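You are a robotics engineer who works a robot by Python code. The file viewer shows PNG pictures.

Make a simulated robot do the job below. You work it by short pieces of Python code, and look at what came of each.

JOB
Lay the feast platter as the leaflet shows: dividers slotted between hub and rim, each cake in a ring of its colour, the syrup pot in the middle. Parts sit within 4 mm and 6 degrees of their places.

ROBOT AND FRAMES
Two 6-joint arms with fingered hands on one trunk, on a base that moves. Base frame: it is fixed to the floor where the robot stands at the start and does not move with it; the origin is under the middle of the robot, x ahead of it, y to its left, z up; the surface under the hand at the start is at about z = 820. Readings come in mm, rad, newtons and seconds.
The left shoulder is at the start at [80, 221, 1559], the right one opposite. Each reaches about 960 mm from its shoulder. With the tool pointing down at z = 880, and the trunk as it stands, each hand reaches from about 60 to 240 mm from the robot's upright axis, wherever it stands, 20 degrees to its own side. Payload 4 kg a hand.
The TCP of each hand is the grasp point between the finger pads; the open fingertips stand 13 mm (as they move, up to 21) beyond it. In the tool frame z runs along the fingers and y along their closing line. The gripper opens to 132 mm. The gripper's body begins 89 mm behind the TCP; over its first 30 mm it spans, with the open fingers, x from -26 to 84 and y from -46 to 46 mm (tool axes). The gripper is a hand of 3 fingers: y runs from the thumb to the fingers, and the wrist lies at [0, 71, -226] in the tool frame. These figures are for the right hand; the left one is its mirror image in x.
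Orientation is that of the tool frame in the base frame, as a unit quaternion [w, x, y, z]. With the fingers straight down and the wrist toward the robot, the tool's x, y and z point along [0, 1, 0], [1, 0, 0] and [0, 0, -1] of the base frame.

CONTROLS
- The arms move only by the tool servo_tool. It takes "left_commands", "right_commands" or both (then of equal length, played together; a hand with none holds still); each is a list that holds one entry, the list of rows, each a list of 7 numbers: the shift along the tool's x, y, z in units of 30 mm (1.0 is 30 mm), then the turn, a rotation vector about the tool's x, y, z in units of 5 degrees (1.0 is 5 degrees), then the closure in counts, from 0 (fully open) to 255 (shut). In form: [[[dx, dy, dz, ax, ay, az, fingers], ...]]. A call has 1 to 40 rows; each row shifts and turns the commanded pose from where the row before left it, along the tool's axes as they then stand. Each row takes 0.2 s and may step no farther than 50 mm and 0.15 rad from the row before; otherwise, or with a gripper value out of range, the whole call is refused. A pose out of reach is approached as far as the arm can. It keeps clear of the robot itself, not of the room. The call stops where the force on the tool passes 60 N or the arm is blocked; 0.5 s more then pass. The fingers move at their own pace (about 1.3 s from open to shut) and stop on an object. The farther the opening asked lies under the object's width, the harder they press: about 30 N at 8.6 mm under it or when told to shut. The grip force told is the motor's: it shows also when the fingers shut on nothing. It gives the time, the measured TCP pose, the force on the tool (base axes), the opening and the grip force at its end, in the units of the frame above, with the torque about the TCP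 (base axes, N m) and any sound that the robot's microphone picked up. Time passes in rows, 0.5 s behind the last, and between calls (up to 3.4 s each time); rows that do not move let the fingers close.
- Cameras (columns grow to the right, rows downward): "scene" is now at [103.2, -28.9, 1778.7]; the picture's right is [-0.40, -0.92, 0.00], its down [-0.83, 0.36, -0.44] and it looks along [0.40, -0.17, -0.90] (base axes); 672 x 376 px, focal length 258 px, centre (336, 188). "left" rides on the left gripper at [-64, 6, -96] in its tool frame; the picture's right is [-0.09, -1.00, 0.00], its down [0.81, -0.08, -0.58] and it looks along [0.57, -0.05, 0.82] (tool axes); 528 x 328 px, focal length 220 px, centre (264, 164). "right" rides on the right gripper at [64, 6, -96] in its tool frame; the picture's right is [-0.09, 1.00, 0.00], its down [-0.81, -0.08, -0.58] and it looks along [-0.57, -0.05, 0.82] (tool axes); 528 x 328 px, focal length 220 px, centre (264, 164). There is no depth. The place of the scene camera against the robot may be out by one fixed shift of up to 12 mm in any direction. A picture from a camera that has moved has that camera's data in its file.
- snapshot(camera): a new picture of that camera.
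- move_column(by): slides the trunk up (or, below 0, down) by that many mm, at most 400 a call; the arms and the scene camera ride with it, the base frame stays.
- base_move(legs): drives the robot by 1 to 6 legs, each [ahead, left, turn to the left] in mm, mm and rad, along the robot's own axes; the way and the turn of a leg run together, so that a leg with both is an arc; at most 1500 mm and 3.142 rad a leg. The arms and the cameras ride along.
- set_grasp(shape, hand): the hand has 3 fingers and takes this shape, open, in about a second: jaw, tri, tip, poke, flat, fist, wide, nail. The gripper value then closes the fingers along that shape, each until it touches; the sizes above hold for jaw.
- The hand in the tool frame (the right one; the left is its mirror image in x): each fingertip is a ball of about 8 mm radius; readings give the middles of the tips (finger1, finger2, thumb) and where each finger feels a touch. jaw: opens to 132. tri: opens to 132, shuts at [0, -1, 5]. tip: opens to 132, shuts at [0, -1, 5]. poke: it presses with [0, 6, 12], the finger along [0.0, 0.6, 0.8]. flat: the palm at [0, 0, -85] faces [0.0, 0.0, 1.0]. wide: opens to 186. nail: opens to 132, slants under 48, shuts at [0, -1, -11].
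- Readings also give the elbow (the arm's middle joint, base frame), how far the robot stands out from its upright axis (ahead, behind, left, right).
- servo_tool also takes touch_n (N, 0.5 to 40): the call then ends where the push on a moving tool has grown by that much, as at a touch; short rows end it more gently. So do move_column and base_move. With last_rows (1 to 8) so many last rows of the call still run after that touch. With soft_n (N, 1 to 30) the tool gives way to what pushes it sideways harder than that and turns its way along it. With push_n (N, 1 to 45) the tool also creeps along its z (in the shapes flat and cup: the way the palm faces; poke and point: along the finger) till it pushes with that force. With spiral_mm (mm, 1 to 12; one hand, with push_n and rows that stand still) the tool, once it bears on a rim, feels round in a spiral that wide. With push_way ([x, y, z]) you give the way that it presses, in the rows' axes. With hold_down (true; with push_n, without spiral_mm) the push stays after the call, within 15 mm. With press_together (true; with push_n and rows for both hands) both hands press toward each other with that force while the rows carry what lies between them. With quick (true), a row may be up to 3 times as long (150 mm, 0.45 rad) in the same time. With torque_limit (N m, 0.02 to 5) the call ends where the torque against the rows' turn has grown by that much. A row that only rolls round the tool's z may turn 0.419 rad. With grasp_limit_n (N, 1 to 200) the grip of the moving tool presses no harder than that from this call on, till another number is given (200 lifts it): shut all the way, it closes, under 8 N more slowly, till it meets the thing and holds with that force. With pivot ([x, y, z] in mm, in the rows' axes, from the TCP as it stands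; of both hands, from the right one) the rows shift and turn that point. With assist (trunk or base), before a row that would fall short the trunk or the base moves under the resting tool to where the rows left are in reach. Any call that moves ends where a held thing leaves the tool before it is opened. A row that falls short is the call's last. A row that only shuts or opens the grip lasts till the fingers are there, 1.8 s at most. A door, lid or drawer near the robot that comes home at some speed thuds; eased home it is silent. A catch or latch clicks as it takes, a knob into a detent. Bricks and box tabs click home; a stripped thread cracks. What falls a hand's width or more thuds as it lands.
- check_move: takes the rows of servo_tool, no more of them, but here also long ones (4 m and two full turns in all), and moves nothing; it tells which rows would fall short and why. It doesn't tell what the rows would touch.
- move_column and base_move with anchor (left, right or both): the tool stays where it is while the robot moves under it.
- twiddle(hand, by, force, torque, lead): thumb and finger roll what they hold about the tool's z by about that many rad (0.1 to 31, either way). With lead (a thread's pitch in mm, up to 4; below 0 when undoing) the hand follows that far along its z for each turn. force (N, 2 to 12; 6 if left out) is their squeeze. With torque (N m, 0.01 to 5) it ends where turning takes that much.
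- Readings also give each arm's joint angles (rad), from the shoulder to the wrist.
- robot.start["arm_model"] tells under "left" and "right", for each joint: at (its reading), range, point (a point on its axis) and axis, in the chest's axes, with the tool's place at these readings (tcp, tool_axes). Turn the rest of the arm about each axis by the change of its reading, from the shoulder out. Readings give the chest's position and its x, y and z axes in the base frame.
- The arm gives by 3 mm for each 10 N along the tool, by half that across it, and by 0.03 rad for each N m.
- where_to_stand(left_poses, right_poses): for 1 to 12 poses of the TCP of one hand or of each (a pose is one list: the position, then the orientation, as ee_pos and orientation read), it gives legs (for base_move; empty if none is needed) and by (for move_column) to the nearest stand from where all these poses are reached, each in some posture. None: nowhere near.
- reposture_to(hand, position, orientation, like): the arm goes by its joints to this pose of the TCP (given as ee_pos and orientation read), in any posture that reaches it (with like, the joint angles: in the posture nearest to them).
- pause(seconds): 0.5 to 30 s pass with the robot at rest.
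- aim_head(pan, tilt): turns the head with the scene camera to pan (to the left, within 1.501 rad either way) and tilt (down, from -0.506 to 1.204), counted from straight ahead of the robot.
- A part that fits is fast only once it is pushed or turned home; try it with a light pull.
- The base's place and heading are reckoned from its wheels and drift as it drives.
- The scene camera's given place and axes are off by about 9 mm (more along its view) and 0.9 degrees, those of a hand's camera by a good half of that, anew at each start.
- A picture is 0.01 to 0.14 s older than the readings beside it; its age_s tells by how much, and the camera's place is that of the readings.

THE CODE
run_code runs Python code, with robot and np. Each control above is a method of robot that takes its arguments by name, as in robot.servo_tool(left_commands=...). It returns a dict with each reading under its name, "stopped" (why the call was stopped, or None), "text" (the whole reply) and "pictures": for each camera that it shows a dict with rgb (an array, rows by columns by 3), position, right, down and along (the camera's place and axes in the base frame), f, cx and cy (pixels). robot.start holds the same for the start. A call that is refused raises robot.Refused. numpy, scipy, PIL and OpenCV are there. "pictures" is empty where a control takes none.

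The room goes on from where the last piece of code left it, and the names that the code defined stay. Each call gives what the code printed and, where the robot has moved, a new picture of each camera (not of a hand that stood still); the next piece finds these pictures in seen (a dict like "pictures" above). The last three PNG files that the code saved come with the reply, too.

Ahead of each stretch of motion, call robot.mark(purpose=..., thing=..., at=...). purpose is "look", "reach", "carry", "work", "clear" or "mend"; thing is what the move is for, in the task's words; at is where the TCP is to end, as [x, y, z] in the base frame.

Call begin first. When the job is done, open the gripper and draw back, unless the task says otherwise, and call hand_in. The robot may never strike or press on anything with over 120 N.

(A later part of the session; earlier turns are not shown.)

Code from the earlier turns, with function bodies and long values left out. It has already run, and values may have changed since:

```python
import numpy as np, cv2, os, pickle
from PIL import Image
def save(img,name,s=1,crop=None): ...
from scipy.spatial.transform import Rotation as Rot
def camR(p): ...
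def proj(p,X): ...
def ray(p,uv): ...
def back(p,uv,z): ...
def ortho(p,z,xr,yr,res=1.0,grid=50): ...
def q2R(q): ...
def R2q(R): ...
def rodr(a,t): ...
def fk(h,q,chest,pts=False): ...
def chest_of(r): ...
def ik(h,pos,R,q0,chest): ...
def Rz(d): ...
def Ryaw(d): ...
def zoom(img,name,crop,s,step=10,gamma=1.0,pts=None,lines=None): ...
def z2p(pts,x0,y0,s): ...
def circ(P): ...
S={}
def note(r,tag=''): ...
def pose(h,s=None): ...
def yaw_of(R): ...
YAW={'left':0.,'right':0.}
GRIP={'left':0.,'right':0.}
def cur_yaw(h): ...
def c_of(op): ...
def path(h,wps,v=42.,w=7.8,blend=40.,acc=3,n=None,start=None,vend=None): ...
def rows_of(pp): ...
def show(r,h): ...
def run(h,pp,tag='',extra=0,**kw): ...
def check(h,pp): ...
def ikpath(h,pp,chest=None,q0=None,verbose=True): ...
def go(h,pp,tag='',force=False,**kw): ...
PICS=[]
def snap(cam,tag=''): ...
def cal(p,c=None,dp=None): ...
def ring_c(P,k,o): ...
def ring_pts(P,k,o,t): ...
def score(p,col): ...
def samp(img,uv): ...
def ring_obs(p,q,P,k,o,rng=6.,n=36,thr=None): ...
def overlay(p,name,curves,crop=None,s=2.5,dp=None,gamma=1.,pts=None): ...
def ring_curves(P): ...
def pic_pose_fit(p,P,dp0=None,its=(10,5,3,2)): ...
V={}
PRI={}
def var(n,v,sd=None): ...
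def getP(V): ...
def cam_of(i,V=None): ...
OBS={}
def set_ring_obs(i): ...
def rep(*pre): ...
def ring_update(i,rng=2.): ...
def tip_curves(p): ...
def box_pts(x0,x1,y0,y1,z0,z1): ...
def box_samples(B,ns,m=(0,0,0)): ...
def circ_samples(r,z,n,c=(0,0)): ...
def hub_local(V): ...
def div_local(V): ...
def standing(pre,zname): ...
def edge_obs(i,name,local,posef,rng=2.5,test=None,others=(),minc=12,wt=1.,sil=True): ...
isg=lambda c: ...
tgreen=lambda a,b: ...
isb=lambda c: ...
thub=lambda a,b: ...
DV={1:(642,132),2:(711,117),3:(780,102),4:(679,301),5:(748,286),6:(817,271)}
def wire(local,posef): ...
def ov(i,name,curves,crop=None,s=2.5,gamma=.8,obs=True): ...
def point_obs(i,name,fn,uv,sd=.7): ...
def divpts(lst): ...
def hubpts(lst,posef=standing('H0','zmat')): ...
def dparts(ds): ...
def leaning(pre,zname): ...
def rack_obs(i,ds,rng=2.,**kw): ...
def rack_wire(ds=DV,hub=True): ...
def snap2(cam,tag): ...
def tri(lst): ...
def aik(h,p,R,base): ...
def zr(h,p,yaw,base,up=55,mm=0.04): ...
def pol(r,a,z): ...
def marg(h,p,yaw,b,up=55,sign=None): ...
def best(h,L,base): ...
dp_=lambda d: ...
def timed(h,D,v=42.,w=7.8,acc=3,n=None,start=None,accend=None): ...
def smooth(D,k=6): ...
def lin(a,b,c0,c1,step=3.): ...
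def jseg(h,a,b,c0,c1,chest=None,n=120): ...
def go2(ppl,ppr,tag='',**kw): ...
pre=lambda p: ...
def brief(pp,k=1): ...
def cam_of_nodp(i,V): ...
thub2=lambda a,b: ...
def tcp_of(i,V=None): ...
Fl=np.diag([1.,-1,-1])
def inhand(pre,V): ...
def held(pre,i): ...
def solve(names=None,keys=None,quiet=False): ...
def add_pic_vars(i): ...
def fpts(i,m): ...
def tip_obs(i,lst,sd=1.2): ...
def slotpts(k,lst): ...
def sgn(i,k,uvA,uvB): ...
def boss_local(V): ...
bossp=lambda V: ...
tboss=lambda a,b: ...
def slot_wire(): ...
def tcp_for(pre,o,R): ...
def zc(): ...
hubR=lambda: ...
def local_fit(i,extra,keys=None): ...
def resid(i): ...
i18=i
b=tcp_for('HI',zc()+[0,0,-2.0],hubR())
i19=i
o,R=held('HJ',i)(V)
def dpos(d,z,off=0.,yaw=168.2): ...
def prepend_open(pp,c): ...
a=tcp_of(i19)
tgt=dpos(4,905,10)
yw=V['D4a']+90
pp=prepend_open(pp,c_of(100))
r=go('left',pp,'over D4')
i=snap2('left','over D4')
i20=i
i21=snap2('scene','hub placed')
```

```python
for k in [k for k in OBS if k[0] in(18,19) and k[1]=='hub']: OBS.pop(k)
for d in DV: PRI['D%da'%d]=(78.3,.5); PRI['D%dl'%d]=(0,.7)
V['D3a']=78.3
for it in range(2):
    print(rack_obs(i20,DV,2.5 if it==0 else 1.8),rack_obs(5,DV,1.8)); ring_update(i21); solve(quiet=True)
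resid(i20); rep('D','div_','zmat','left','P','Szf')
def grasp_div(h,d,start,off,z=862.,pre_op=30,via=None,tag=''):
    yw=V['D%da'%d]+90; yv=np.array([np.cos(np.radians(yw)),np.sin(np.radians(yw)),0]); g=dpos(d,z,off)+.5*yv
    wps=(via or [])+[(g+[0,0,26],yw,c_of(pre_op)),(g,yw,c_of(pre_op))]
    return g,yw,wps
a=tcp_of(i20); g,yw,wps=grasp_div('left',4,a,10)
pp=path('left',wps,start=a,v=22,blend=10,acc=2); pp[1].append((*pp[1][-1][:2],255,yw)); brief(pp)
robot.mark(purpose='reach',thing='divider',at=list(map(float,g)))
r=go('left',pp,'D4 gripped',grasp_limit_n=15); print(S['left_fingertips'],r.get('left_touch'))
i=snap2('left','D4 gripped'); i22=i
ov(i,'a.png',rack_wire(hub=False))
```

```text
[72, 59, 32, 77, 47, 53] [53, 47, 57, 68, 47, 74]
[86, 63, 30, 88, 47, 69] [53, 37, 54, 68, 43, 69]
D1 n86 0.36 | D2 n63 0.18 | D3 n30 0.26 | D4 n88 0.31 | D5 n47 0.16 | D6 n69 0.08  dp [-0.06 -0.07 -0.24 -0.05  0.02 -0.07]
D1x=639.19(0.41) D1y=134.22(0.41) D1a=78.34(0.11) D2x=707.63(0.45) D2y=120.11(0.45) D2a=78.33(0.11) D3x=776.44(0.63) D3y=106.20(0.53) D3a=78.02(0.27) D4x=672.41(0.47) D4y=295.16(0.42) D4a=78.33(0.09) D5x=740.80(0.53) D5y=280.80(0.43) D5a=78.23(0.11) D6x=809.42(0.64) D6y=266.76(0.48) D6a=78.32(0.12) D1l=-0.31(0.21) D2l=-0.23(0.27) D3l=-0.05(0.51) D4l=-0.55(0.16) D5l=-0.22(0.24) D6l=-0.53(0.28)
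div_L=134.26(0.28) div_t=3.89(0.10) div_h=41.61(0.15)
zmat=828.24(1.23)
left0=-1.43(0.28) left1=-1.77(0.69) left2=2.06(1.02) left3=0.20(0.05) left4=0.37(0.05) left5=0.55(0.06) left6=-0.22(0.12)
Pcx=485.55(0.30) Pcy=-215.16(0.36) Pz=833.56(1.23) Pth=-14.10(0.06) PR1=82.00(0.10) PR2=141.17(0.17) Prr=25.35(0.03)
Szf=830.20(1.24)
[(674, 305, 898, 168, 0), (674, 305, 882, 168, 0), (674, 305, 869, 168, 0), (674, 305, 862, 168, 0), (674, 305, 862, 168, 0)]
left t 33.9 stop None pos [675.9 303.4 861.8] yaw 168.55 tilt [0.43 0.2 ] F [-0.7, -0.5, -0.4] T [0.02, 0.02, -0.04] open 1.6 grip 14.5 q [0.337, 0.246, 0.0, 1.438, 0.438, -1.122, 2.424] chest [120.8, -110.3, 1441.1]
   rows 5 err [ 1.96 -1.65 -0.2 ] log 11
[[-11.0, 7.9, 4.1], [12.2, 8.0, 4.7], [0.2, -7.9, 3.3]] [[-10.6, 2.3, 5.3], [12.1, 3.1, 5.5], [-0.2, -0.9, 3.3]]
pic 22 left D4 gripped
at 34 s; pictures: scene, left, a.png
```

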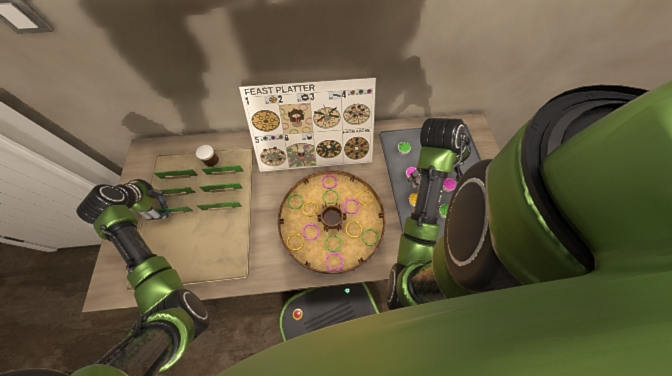

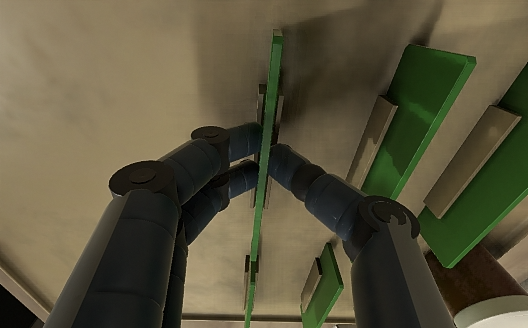

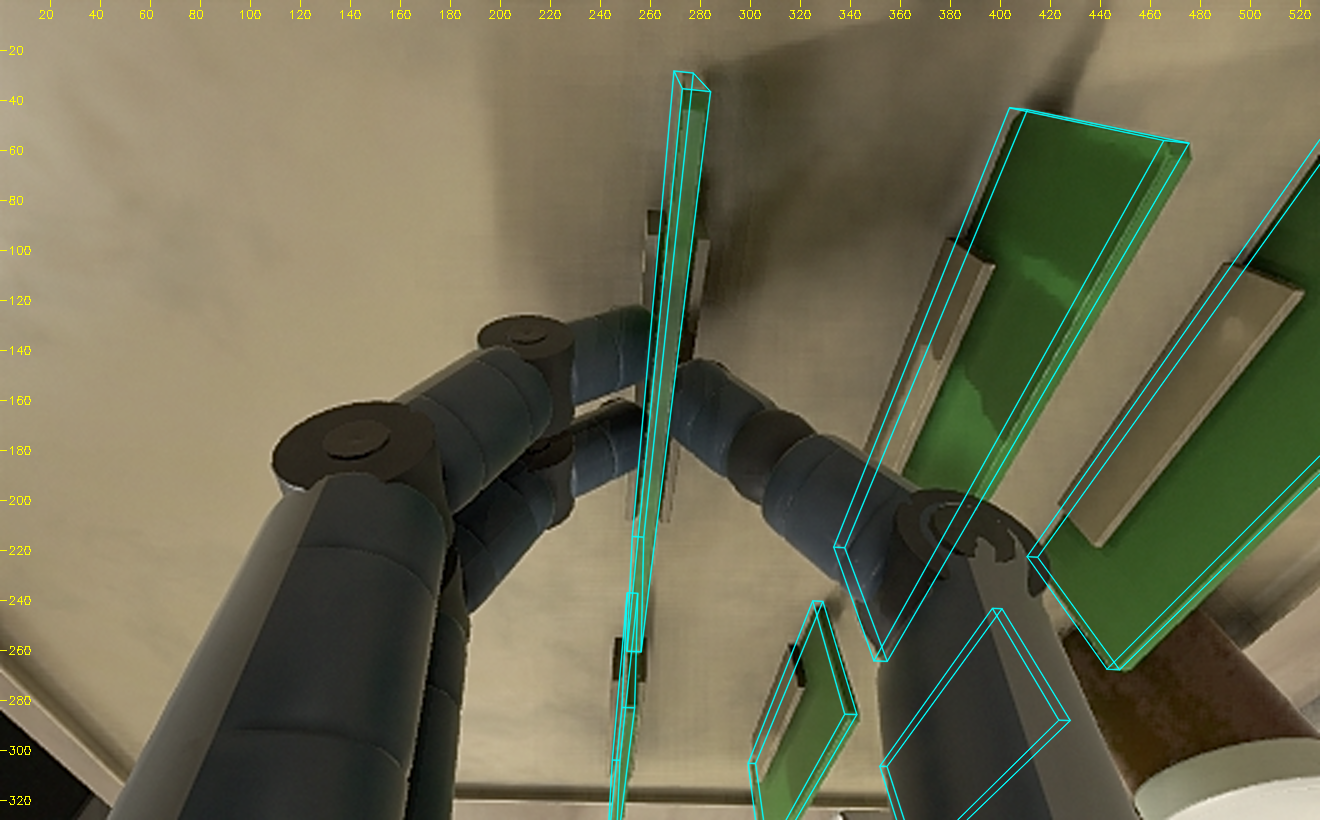

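```python
def new_held_div(pre,i,d,h):
    P,R=tcp_of(i); o,Rd=leaning('D%d'%d,'zmat')(V)
    ol=R.T@(o-P); Rl=R.T@Rd
    if Rl[0,0]<0: Rl=Rl@Rz(180)
    M=Rl@Fl; e=Rot.from_matrix(M).as_euler('ZYX',degrees=True)
    # the frame's origin is moved to the pinch line, so that a lean does not shift it
    for k,v,s in(('x',ol[0],1.5),('y',ol[1],1.5),('z',ol[2],.7),('a',-e[0],1.),('rx',e[2],2.),('ry',e[1],.7)): var(pre+k,v,s)
    print(pre,ol,e)
i=i22
for rng in(3,1.8): rack_obs(i,[2,5,6],rng); local_fit(i,[])
resid(i); new_held_div('G4',i,4,'left')
def slot_frame(k,yaw,rc=104.3,z=0.):
    a=V['Pth']+30+60*k; o=zc()+rc*np.array([np.cos(np.radians(a)),np.sin(np.radians(a)),0])+[0,0,z]
    ang=a if abs((a-(yaw+90)+180)%360-180)<90 else a+180
    return o,Rz(ang),yaw+((ang-90-yaw+180)%360-180)
def carry_div(h,pre,i,k,yaw,hover=44.,zc_=920.):
    a=tcp_of(i); o,R,yw=slot_frame(k,yaw,z=hover); Pt,Rt=tcp_for(pre,o,R)
    tilt=Rot.from_matrix(Rt@Ryaw(yaw_of(Rt)).T).as_rotvec(); yt=yaw_of(Rt)+360*np.round((yw-yaw_of(Rt))/360)
    pp=path(h,[(np.r_[a[0][:2],zc_+12],None,255),(np.r_[Pt[:2],zc_+4],yt,255,tilt),(Pt,yt,255,tilt)],start=a,blend=[24,14],acc=4)
    return pp,Pt
pp,Pt=carry_div('left','G4',i,0,105.9); ikpath('left',pp); brief(pp)
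robot.mark(purpose='carry',thing='divider',at=list(map(float,Pt-[0,0,44])))
r=go('left',pp,'D4 hover'); print(S['left_fingertips'],r.get('left_touch'))
i=snap2('left','D4 hover'); i23=i
for k,v,s in(('x',V['Pcx']+.31,.7),('y',V['Pcy']-.63,.7),('a',V['Pth']+30.34,1)): var('H1'+k,v,s)
hubp=standing('H1','Szf')
def plat_wire(): return slot_wire()+ring_curves(getP(V))+wire(hub_local,hubp)
ov(i,'a.png',plat_wire()+wire(div_local,held('G4',i)))
```

```text
D2 n38 0.18 | D5 n39 0.10 | D6 n40 0.19  dp [-0.87  0.17 -0.72  0.07  0.11  0.02]
G4 [10.21 -0.62 33.44] [0.11 0.33 0.37]
ik: rows 17 maxerr 0.0 bad [] margins [1.24 1.24 0.73 2.39 0.62 0.51] max dq [0.09 0.04 0.08 0.01 0.08 0.04]
[(674, 305, 872, 168, 0), (674, 305, 893, 168, 0), (673, 301, 923, 168, 0), (667, 263, 931, 163, 0), (660, 223, 931, 158, 0), (654, 182, 930, 153, 0), (647, 141, 929, 147, 0), (641, 100, 929, 142, 0), (634, 59, 928, 137, 0), (628, 19, 927, 132, 0), (621, -22, 927, 127, 0), (615, -63, 926, 121, 0), (608, -104, 925, 116, 0), (602, -140, 925, 112, 0), (598, -167, 924, 108, 0), (596, -182, 917, 106, 0), (595, -183, 908, 106, 0)]
left t 38.6 stop None pos [ 596.9 -185.1  909.2] yaw 106.10 tilt [0.16 0.49] F [0.6, 0.9, 0.3] T [-0.01, -0.02, -0.01] open 1.1 grip 15.3 q [-0.632, 0.232, 0.0, 1.597, 0.468, -1.312, 2.381] chest [121.5, -112.7, 1442.6]
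   rows 17 err [ 1.53 -1.66  1.5 ] log 12
[[-11.0, 7.9, 4.1], [12.2, 8.0, 4.7], [0.2, -7.9, 3.3]] [[-11.0, 1.9, 3.7], [12.0, 2.2, 3.8], [0.4, -1.8, 3.5]]
pic 23 left D4 hover
at 39 s; pictures: scene, left, a.png
```

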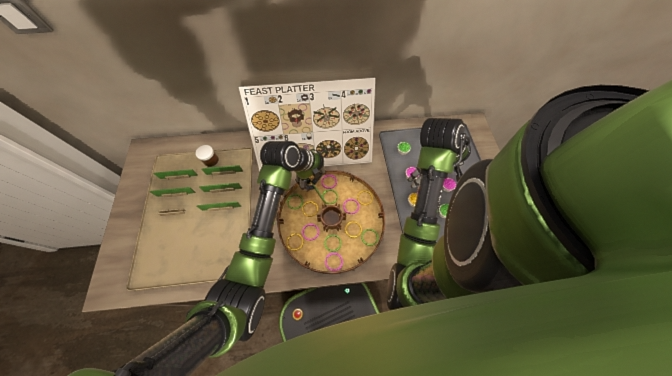

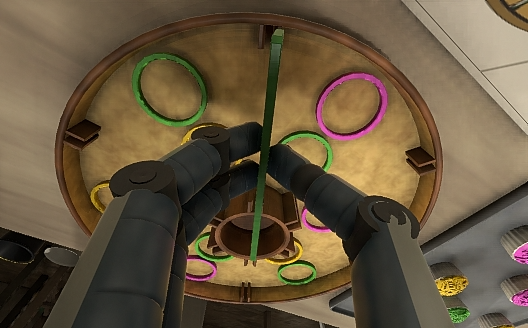

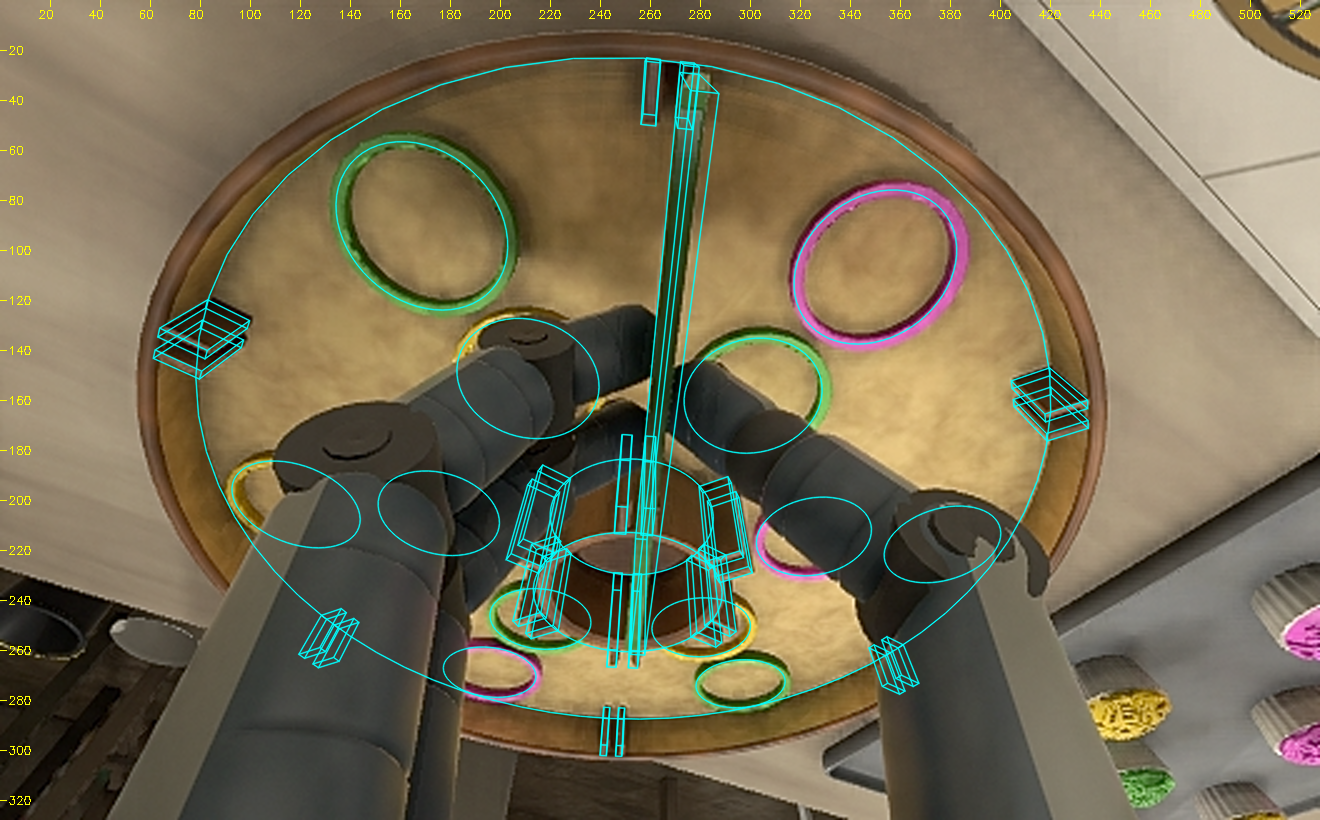

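```python
def tgreen2(a,b):
    ga=(a[1]-a[0])/(a.sum()+20); gb=(b[1]-b[0])/(b.sum()+20)
    return ga>.05 and gb<.02 and (a[1]-a[2])/(a.sum()+20)>.05
def fit_hover(i,pre,rng0=4.,others=(),hub=True,show_=True):
    for rng in(rng0,2.5,1.8):
        ring_update(i,min(rng,3.5)); edge_obs(i,'held',div_local,held(pre,i),rng,tgreen2,minc=5,others=others)
        local_fit(i,[pre])
    if show_: resid(i); rep(pre)
def div_err(i,pre,k,yaw):
    o,R=held(pre,i)(V); ot,Rt,_=slot_frame(k,yaw); L=V['div_L']/2
    f=lambda x,z: Rt.T@(o+R@[x,0,z]-ot)-[x,0,z]
    print('near bottom',f(-L,0),'far bottom',f(L,0),'mid top',f(0,V['div_h']))
i=i23; fit_hover(i,'G4'); div_err(i,'G4',0,105.9)
ov(i,'a.png',wire(div_local,held('G4',i))+slot_wire(),(245,5,305,75),13,gamma=.6); ov(i,'b.png',wire(div_local,held('G4',i))+wire(hub_local,hubp),(195,170,315,290),8,gamma=.6)
zoom(PICS[i]['rgb'],'t1.png',(250,10,300,70),12,gamma=.6); zoom(PICS[22]['rgb'],'t2.png',(250,10,300,70),12,gamma=.6)
def hcat(names,out):
    ims=[np.array(Image.open(n)) for n in names]; H=max(m.shape[0] for m in ims)
    Image.fromarray(np.hstack([np.pad(m,((0,H-m.shape[0]),(0,4),(0,0))) for m in ims])).save(out)
    for n in names: os.remove(n)
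hcat(['t1.png','t2.png'],'c.png')
```

```text
rings n163 0.23 | held n107 0.23  dp [-0.45  0.66  0.29  0.05  0.08  0.02]
G4x=10.07(1.50) G4y=-0.73(0.07) G4z=33.29(0.62) G4a=-0.18(0.06) G4rx=2.72(0.10) G4ry=0.55(0.65)
near bottom [-1.22  2.18 45.09] far bottom [-1.23  2.23 45.64] mid top [-1.39  0.55 45.33]
at 39 s; pictures: a.png, b.png, c.png
```

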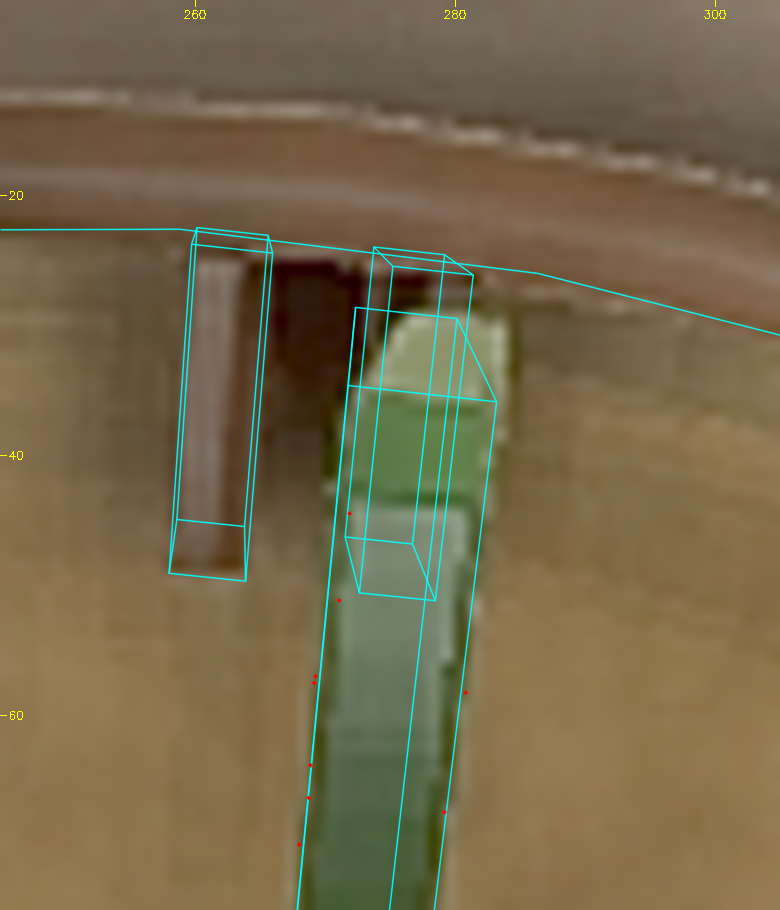

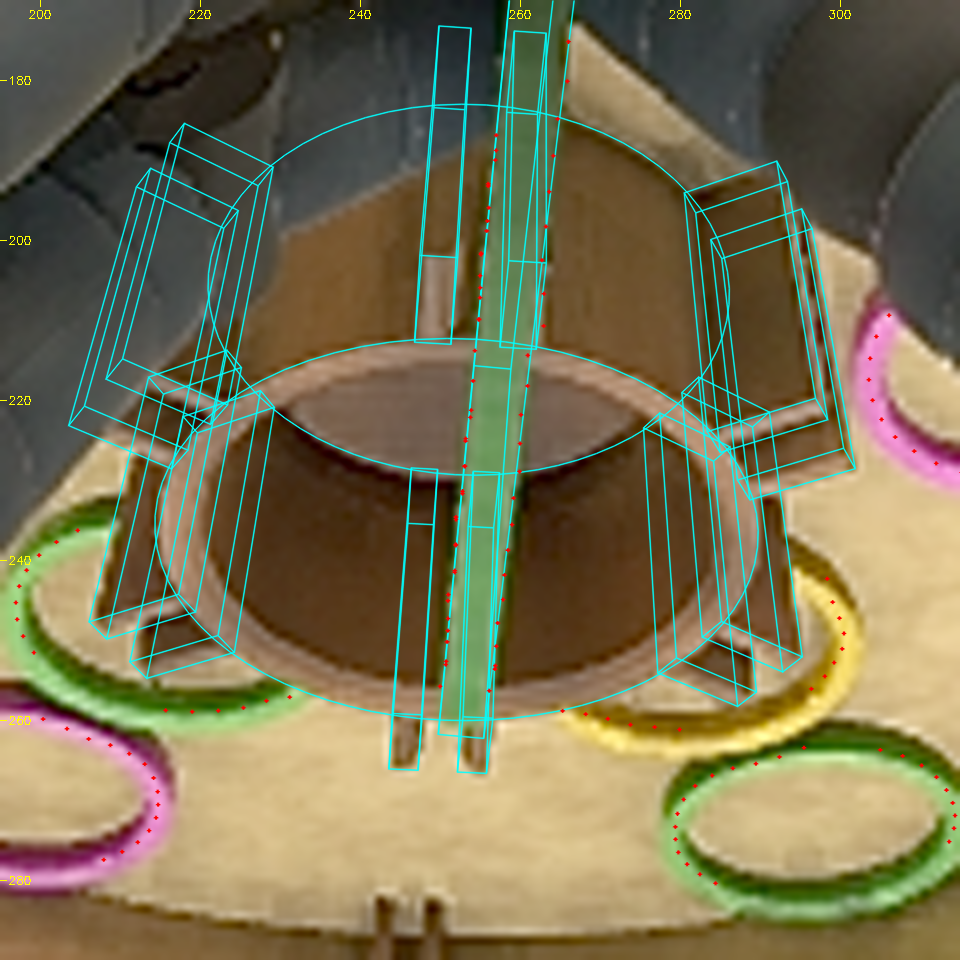

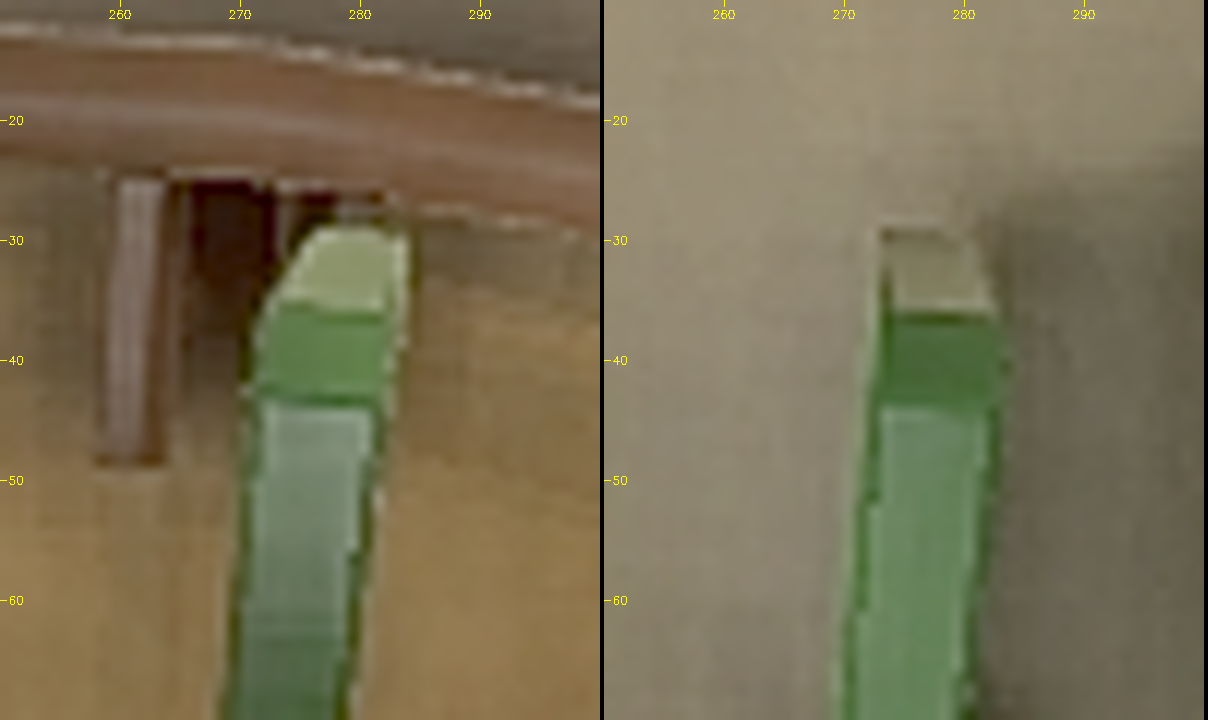

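```python
def end_obs(i,pre,top,bot,sd=.3,side=-1):
    pf=held(pre,i); q=cam_of(i)
    def mk(sg):
        def fn(V):
            o,R=pf(V); L,t,h=V['div_L']/2,V['div_t']/2,V['div_h']
            return o+np.array([[side*L,-sg*t,h-3],[side*L,sg*t,h-3],[side*L,-sg*t,3],[side*L,sg*t,3]])@R.T
        return fn
    u=proj(q,mk(1)(V)); sg=1 if u[1,0]>u[0,0] else -1
    point_obs(i,'end',mk(sg),list(top)+list(bot),sd)
i=i23
end_obs(i,'G4',[(272.1,35.2),(282.7,36.0)],[(276.2,28.8),(283.8,29.4)])
for it in range(2):
    local_fit(i,['G4']); edge_obs(i,'held',div_local,held('G4',i),1.8,tgreen2,minc=5,wt=.5)
local_fit(i,['G4']); resid(i); rep('G4'); div_err(i,'G4',0,105.9)
# hub in this picture
hm=lambda i,pre:[held(pre,i)(V)[0]+div_local(V)[0][0]@held(pre,i)(V)[1].T]
print(edge_obs(i,'hub1',hub_local,hubp,2,thub,others=hm(i,'G4'))); local_fit(i,['G4','H1']); rep('H1'); print(V['H1x']-V['Pcx'],V['H1y']-V['Pcy'],V['H1a']-V['Pth']-30)
q=cam_of(i)
for z in(21.5,24): print(z,np.hypot(*(back(q,np.array([(254,23.7),(262,24.8),(268,25.2),(284,26.6),(295,28.6)]),V['Szf']+z)-zc())[:,:2].T))
print('floor edge',np.hypot(*(back(q,np.array([(246,287),(225,285.2),(275,286.8)]),V['Szf'])-zc())[:,:2].T))
ov(i,'t1.png',wire(div_local,held('G4',i)),(250,10,300,70),12,gamma=.6,obs=False); ov(i,'t2.png',wire(div_local,held('G4',i)),(230,235,280,295),12,gamma=.6,obs=False); hcat(['t1.png','t2.png'],'a.png')
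```

```text
rings n163 0.23 | held n105 0.24 | end n8 0.35  dp [-0.45  0.66  0.29  0.05  0.08  0.02]
G4x=9.91(0.11) G4y=-0.78(0.12) G4z=33.50(0.67) G4a=-0.16(0.06) G4rx=2.76(0.18) G4ry=-0.04(0.18)
near bottom [-1.38  2.22 45.57] far bottom [-1.39  2.3  44.74] mid top [-1.12  0.57 45.11]
93
H1x=485.89(0.15) H1y=-216.00(0.12) H1a=16.25(0.16)
0.344729968613251 -0.8423528257205248 0.3533123644353431
21.5 [173.33 173.02 173.08 173.42 173.45]
24 [173.42 173.11 173.17 173.5  173.52]
floor edge [173.88 174.22 175.27]
at 39 s; pictures: a.png
```

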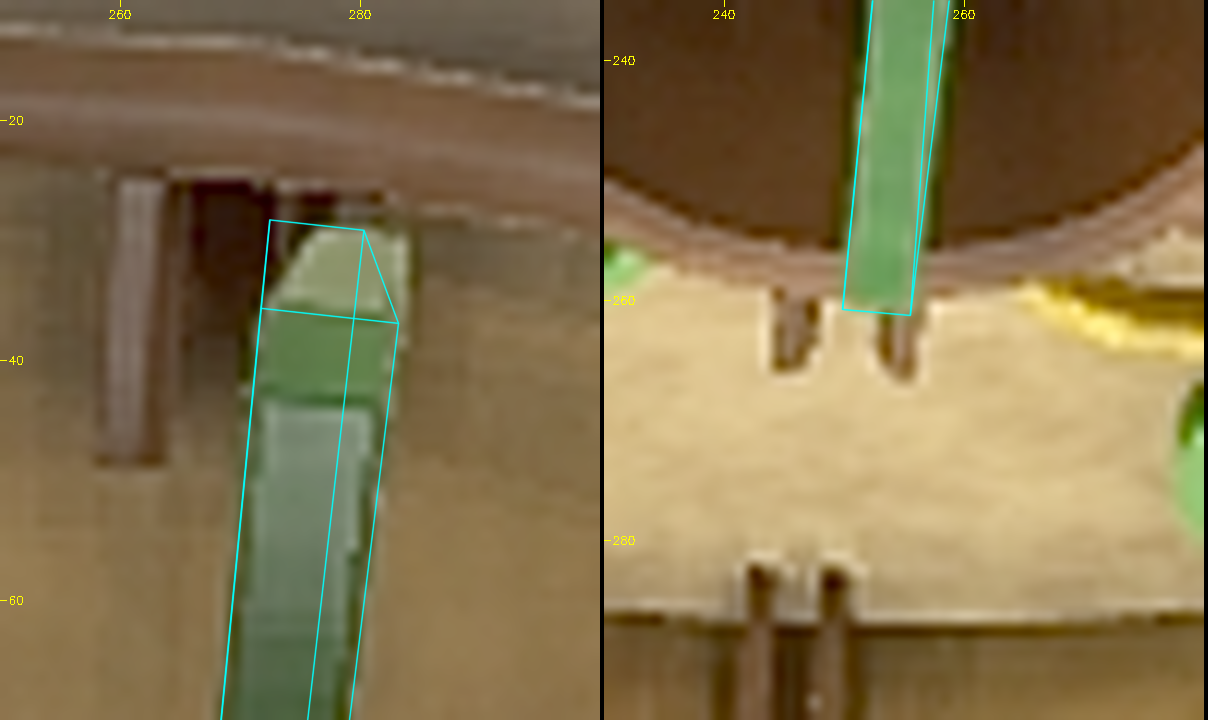

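```python
def fit_end(i,pre,top,bot,side=-1):
    OBS.pop((i,'held'),None); end_obs(i,pre,top,bot,sd=3,side=side); local_fit(i,[pre]); end_obs(i,pre,top,bot,side=side); local_fit(i,[pre])
    for it in range(2):
        edge_obs(i,'held',div_local,held(pre,i),2.0,tgreen2,minc=5,wt=.4); local_fit(i,[pre])
    resid(i); rep(pre)
PRI['G4rx']=(3,3); PRI['G4y']=(-2,3)
fit_end(i,'G4',[(272.1,35.2),(282.7,36.0)],[(276.2,28.8),(283.8,29.4)]); div_err(i,'G4',0,105.9)
ov(i,'t1.png',wire(div_local,held('G4',i)),(250,10,300,70),12,gamma=.6,obs=False); ov(i,'t2.png',wire(div_local,held('G4',i)),(230,200,280,270),10,gamma=.6,obs=False); hcat(['t1.png','t2.png'],'a.png')
```

```text
rings n163 0.22 | end n8 0.29 | hub1 n93 0.33 | held n110 0.25  dp [-0.39  0.64  0.35  0.06  0.09  0.01]
G4x=9.75(0.11) G4y=-2.69(0.12) G4z=33.57(0.67) G4a=-0.07(0.07) G4rx=5.39(0.16) G4ry=-0.25(0.18)
near bottom [-1.58  4.03 45.8 ] far bottom [-1.59  4.32 44.48] mid top [-1.17  0.59 44.98]
at 39 s; pictures: a.png
```

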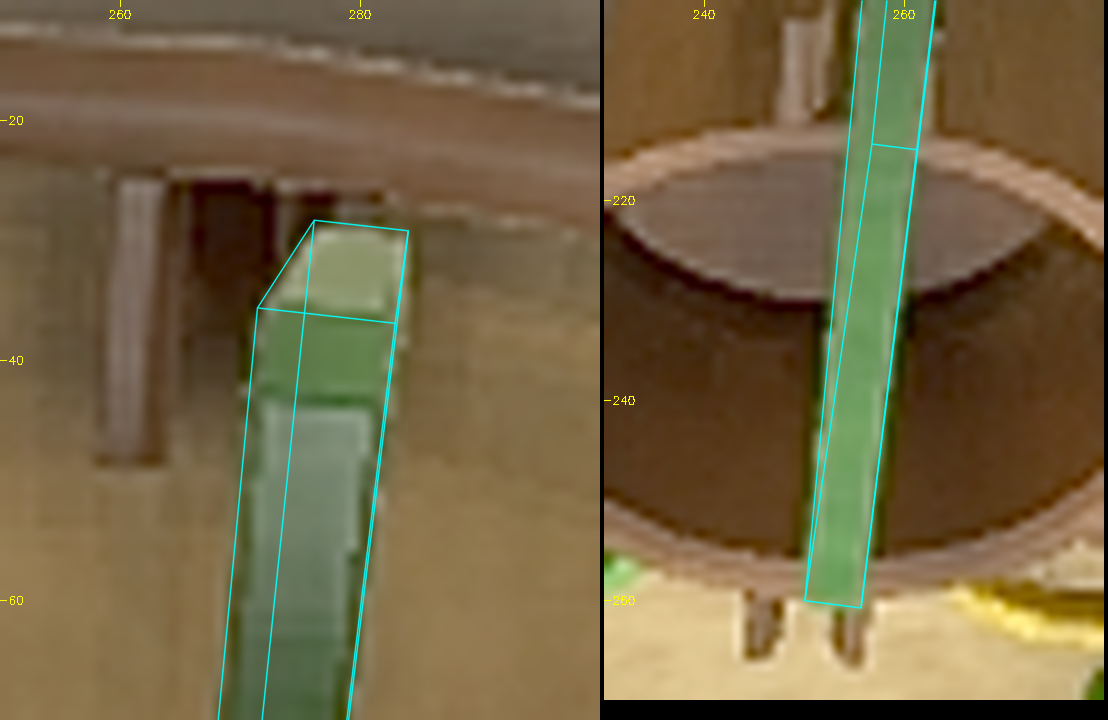

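```python
def slot_frame(k,yaw,z=0.):
    a=V['Pth']+30+60*k; u=lambda d:np.array([np.cos(np.radians(d)),np.sin(np.radians(d)),0])
    A=np.array([V['H1x'],V['H1y'],V['Szf']])+36.0*u(V['H1a']+60*k); B_=zc()+173.1*u(a)
    o=(A+B_)/2+[0,0,z]; a=np.degrees(np.arctan2(*(B_-A)[1::-1]))
    ang=a if abs((a-(yaw+90)+180)%360-180)<90 else a+180
    return o,Rz(ang),yaw+((ang-90-yaw+180)%360-180)
def insert_div(h,pre,i,k,yaw,touch=4.):
    a=tcp_of(i); o,R,_=slot_frame(k,yaw); h0=held(pre,i)(V)[0][2]-o[2]
    b=tcp_for(pre,o+[0,0,min(42.5,h0)],R); c=tcp_for(pre,o+[0,0,-2.],R)
    pp1=timed(h,lin(a,b,255,255),v=4,w=3,acc=1,accend=1); pp2=timed(h,lin(b,c,255,255),v=5,acc=1,accend=2)
    pp=(pp1[0],pp1[1]+pp2[1]); ikpath(h,pp)
    robot.mark(purpose='carry',thing='divider',at=list(map(float,c[0]+[0,0,2])))
    r=go(h,pp,'insert %d'%k,touch_n=touch); print(S[h+'_fingertips'],r.get(h+'_touch'))
    return r
V['G4ry']=0.1
r=insert_div('left','G4',i23,0,105.9)
i=snap2('left','D4 seated'); i24=i
def copy_held(a,b,sd=(1,1.5,1,.7,3,.7)):
    for k,s in zip(('x','y','z','a','rx','ry'),sd): var(b+k,V[a+k],s)
for rng in(4,2): ring_update(i,rng); local_fit(i,[])
resid(i); div_err(i,'G4',0,105.9)
ov(i,'a.png',wire(div_local,held('G4',i)),obs=False)
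```

```text
ik: rows 12 maxerr 0.0 bad [] margins [1.21 1.41 0.99 2.43 0.64 0.58] max dq [0.01 0.02 0.02 0.03 0.02 0.02]
left t 41.4 stop None pos [ 596.8 -183.3  862.9] yaw 106.23 tilt [-1.39  4.89] F [0.3, 0.6, 1.5] T [-0.02, 0.01, 0.03] open 0.5 grip 15.3 q [-0.656, 0.26, 0.0, 1.44, 0.414, -1.246, 2.365] chest [121.5, -112.8, 1442.6]
   rows 12 err [1.12 1.27 1.01] log 13
[[-11.0, 7.9, 4.1], [12.2, 8.0, 4.7], [0.2, -7.9, 3.3]] [[-10.5, 2.0, 4.3], [11.9, 1.8, 3.3], [-0.6, -2.3, 4.3]]
pic 24 left D4 seated
rings n115 0.38  dp [ 0.29 -0.46 -0.03 -0.06 -0.06  0.12]
near bottom [-0.72 -0.49 -1.16] far bottom [-0.72 -0.62 -1.35] mid top [-0.66 -0.82 -1.25]
at 41 s; pictures: scene, left, a.png
```

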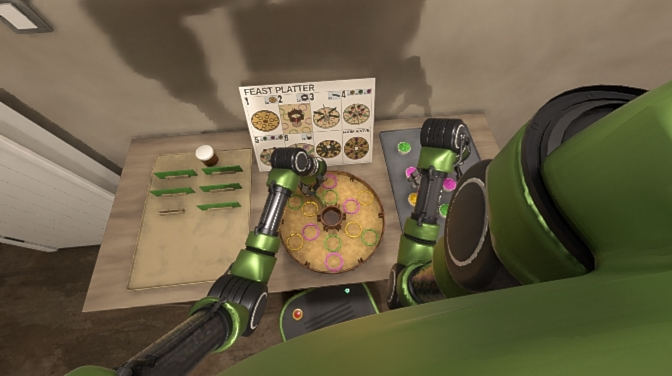

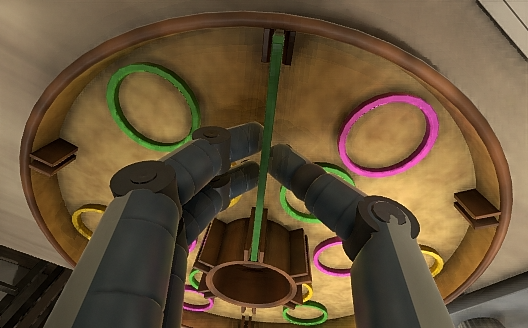

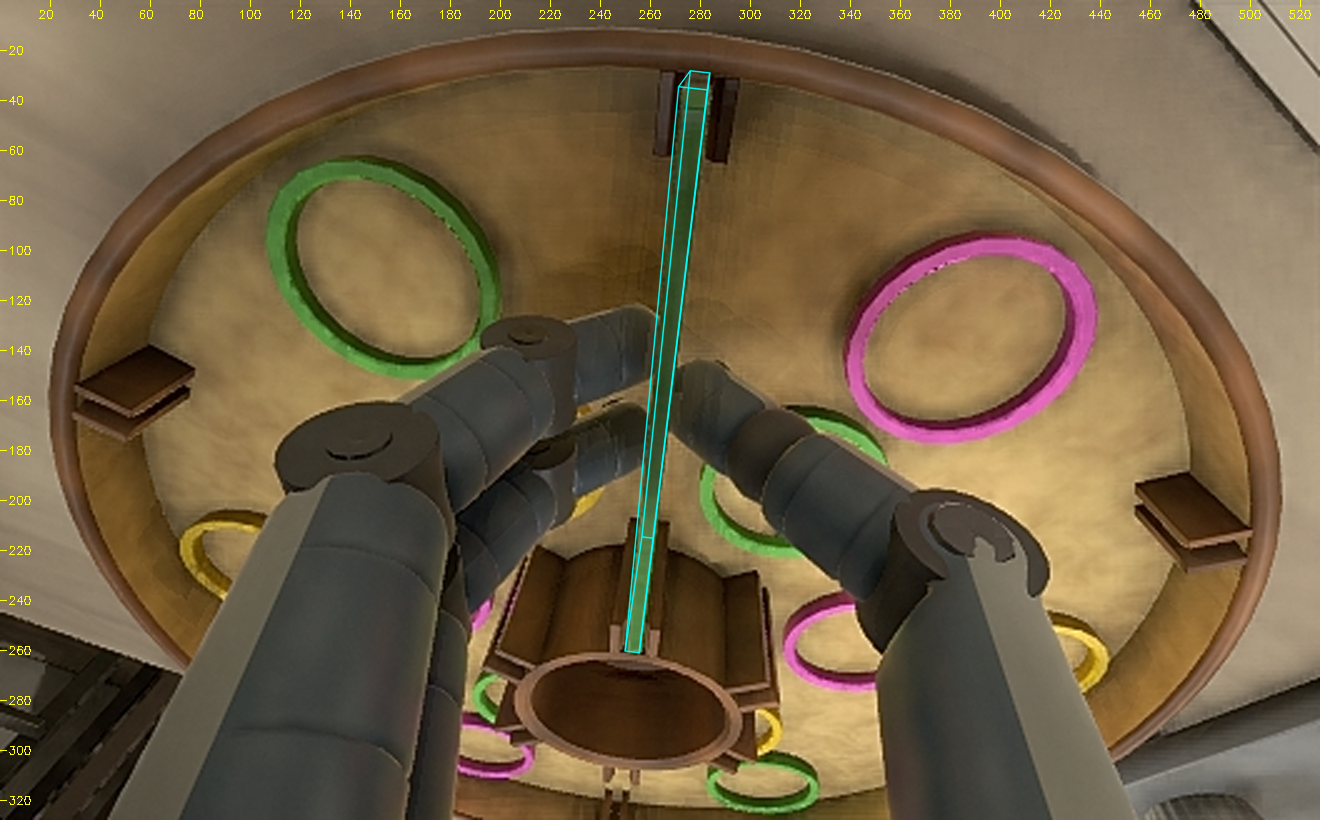

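```python
def split(R,ynear):
    y=yaw_of(R); y+=360*np.round((ynear-y)/360); return y,Rot.from_matrix(R@Ryaw(y).T).as_rotvec()
def fetch_div(h,d,i,pre,op0=22,zt=912.,via=()):
    a=tcp_of(i); o,Rd=standing('D%d'%d,'zmat')(V)
    ol,Rl=inhand(pre,V)
    for fl in(0,180):
        Pt,Rt=tcp_for(pre,o,Rd@Rz(fl))
        if abs((yaw_of(Rt)-168+180)%360-180)<90: break
    yw,tl=split(Rt,168); y0,t0=split(a[1],YAW[h]); GRIP[h]=c_of(op0)
    pp=path(h,[(np.r_[a[0][:2],zt],y0,c_of(op0),t0),*via,(np.r_[Pt[:2],zt],yw,c_of(28),tl),(Pt,yw,c_of(28),tl)],start=a,blend=[22]+[60]*len(via)+[22],acc=4)
    pp=prepend_open(pp,c_of(op0)); pp[1].append((*pp[1][-1][:2],255,yw)); ikpath(h,pp); brief(pp)
    return pp,Pt
pp,Pt=fetch_div('left',5,i24,'G4')
robot.mark(purpose='reach',thing='divider',at=list(map(float,Pt)))
r=go('left',pp,'D5 gripped',grasp_limit_n=15); print(S['left_fingertips'],r.get('left_touch'))
i=snap2('left','D5 gripped'); i25=i; i26=snap2('scene','1 divider')
for rng in(4,2.5,1.8): rack_obs(i,[1,2,3,6],rng); local_fit(i,[])
resid(i); new_held_div('G5',i,5,'left')
ov(i,'a.png',rack_wire([1,2,3,5,6],hub=False)); zoom(PICS[i26]['rgb'],'b.png',(270,160,400,285),7)
```

```text
ik: rows 20 maxerr 0.0 bad [] margins [1.21 1.35 0.9  2.45 0.63 0.44] max dq [0.08 0.05 0.09 0.01 0.07 0.03]
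[(596, -184, 863, 106, 5), (596, -184, 872, 106, 5), (596, -184, 892, 106, 5), (601, -167, 912, 108, 5), (613, -129, 912, 113, 5), (625, -91, 912, 118, 5), (636, -54, 912, 123, 5), (648, -16, 912, 128, 4), (660, 21, 912, 133, 4), (671, 59, 912, 138, 4), (683, 96, 912, 143, 5), (695, 134, 912, 148, 5), (706, 172, 912, 153, 5), (718, 209, 912, 158, 5), (730, 247, 912, 163, 5), (740, 280, 910, 167, 5), (743, 290, 888, 168, 5), (743, 290, 871, 168, 5), (743, 290, 862, 168, 5), (743, 290, 862, 168, 5)]
left t 48.7 stop None pos [743.3 291.3 862.8] yaw 168.70 tilt [-5.34  1.1 ] F [-0.1, -0.5, -0.3] T [0.0, 0.01, -0.02] open 3.0 grip 14.7 q [0.239, 0.48, 0.0, 1.11, 0.335, -1.08, 2.519] chest [120.6, -110.8, 1440.6]
   rows 20 err [0.07 1.11 0.87] log 14
[[-11.8, 6.3, 4.6], [12.5, 6.8, 5.4], [0.4, -10.3, 2.6]] [[-11.4, 0.3, 3.7], [12.3, 0.7, 4.2], [0.0, -2.6, 3.0]]
pic 25 left D5 gripped
pic 26 scene 1 divider
D2 n84 0.69 | D3 n31 0.48 | D6 n29 0.19  dp [-0.91  1.48 -0.42 -0.19  0.1  -0.04]
G5 [10.88 -5.3  33.24] [ 0.26 -0.14  5.81]
at 49 s; pictures: scene, left, a.png, b.png
```

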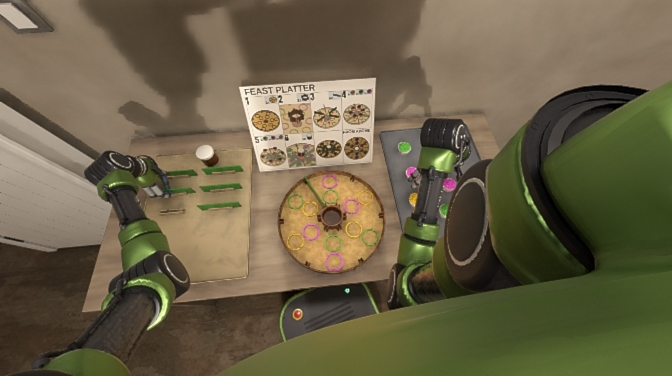

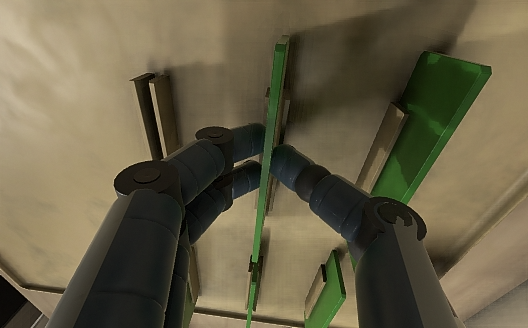

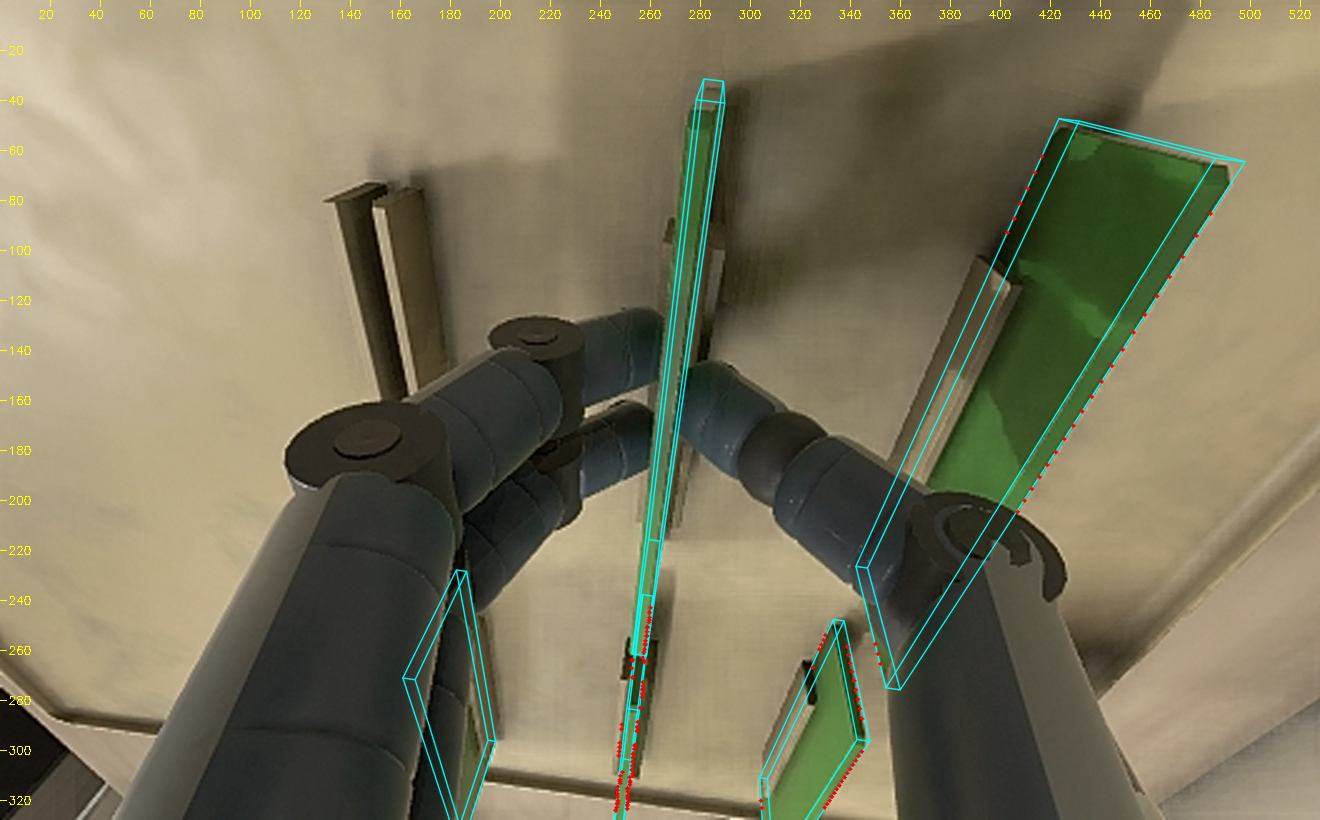

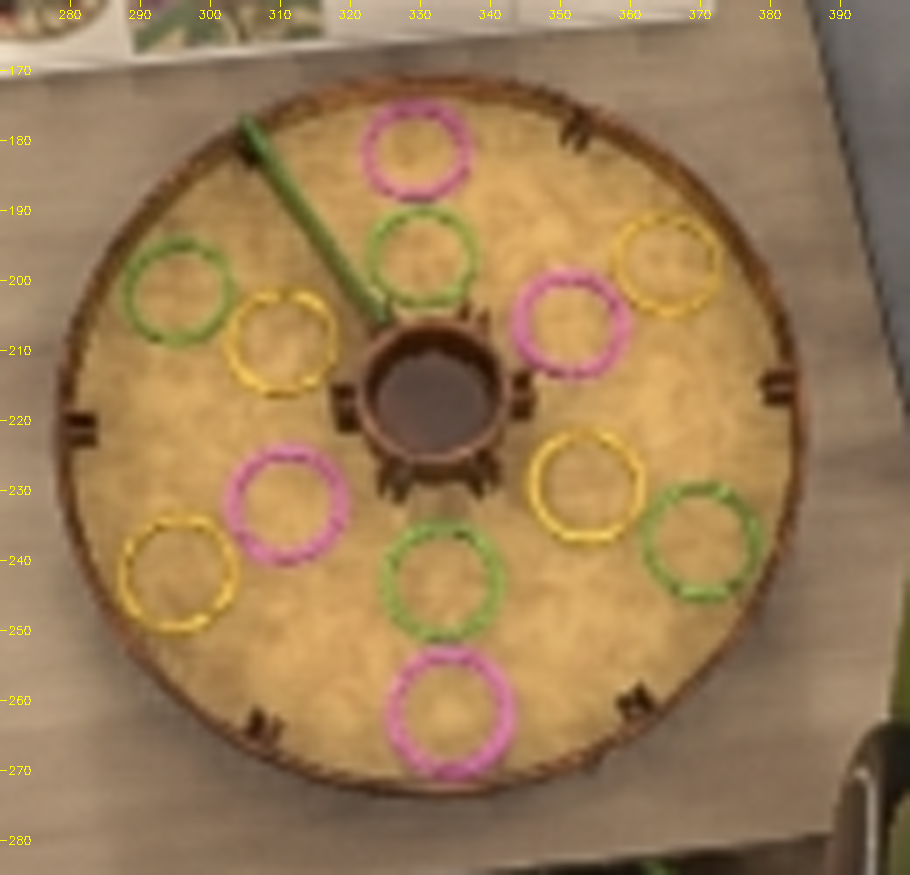

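```python
for k,v,s in(('x',12.1,2),('y',-4.3,3),('z',33.5,.7),('a',0,1),('rx',5.4,3),('ry',0.1,.5)): var('G5'+k,v,s)
def carry_div(h,pre,i,k,yaw,hover=45.,zc_=920.):
    a=tcp_of(i); o,R,yw=slot_frame(k,yaw,z=hover); Pt,Rt=tcp_for(pre,o,R); yt,tilt=split(Rt,yw); y0,t0=split(a[1],YAW[h])
    pp=path(h,[(np.r_[a[0][:2],zc_+12],y0,255,t0),(np.r_[Pt[:2],zc_+4],yt,255,tilt),(Pt,yt,255,tilt)],start=a,blend=[24,14],acc=4)
    return pp,Pt
def hover_step(h,pre,i,k,yaw,tag):
    pp,Pt=carry_div(h,pre,i,k,yaw); ikpath(h,pp); brief(pp,3)
    robot.mark(purpose='carry',thing='divider',at=list(map(float,Pt-[0,0,45])))
    r=go(h,pp,tag); print(S[h+'_fingertips'],r.get(h+'_touch'))
    i=snap2(h,tag); add_pic_vars(i)
    for k_ in range(6): PRI['p%d_%d'%(i,k_)]=(0,1. if k_<3 else .15)
    for rng in(5,3,2): ring_update(i,rng); local_fit(i,[])
    resid(i); ov(i,'a.png',plat_wire()+wire(div_local,held(pre,i)),obs=False)
    u=proj(cam_of(i),held(pre,i)(V)[0]+held(pre,i)(V)[1]@[(-1 if h=='left' else 1)*V['div_L']/2,0,20]); x0,y0=int(u[0]//10*10-20),max(0,int(u[1]//10*10-20))
    zoom(PICS[i]['rgb'],'b.png',(x0,y0,x0+50,y0+50),16,step=5,gamma=.6); print('crop',x0,y0)
    return i
i27=hover_step('left','G5',i25,3,105.9,'D5 hover')
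```

```text
ik: rows 21 maxerr 0.0 bad [] margins [0.78 1.05 0.51 2.51 0.57 0.17] max dq [0.11 0.08 0.15 0.02 0.08 0.04]
[(741, 292, 872, 168, 6), (720, 260, 932, 165, 5), (655, 160, 930, 153, 5), (590, 59, 929, 141, 5), (526, -41, 927, 129, 5), (461, -141, 925, 117, 5), (406, -226, 924, 107, 5)]
left t 54.1 stop None pos [ 397.5 -240.8  905.5] yaw 105.42 tilt [-1.06  5.28] F [1.0, 0.2, 0.3] T [-0.03, -0.02, 0.02] open 2.3 grip 14.6 q [-1.084, -0.007, 0.0, 1.897, 0.18, -1.312, 2.826] chest [119.2, -112.6, 1441.8]
   rows 21 err [ 0.99 -0.76 -3.47] log 15
[[-11.8, 6.3, 4.6], [12.5, 6.8, 5.4], [0.4, -10.3, 2.6]] [[-11.1, -0.2, 4.1], [11.9, 1.2, 4.4], [0.1, -3.4, 4.8]]
pic 27 left D5 hover
rings n112 0.22  dp [ 0.54 -1.   -0.37 -0.15 -0.05 -0.04]
crop 260 10
at 54 s; pictures: scene, left, a.png, b.png
```

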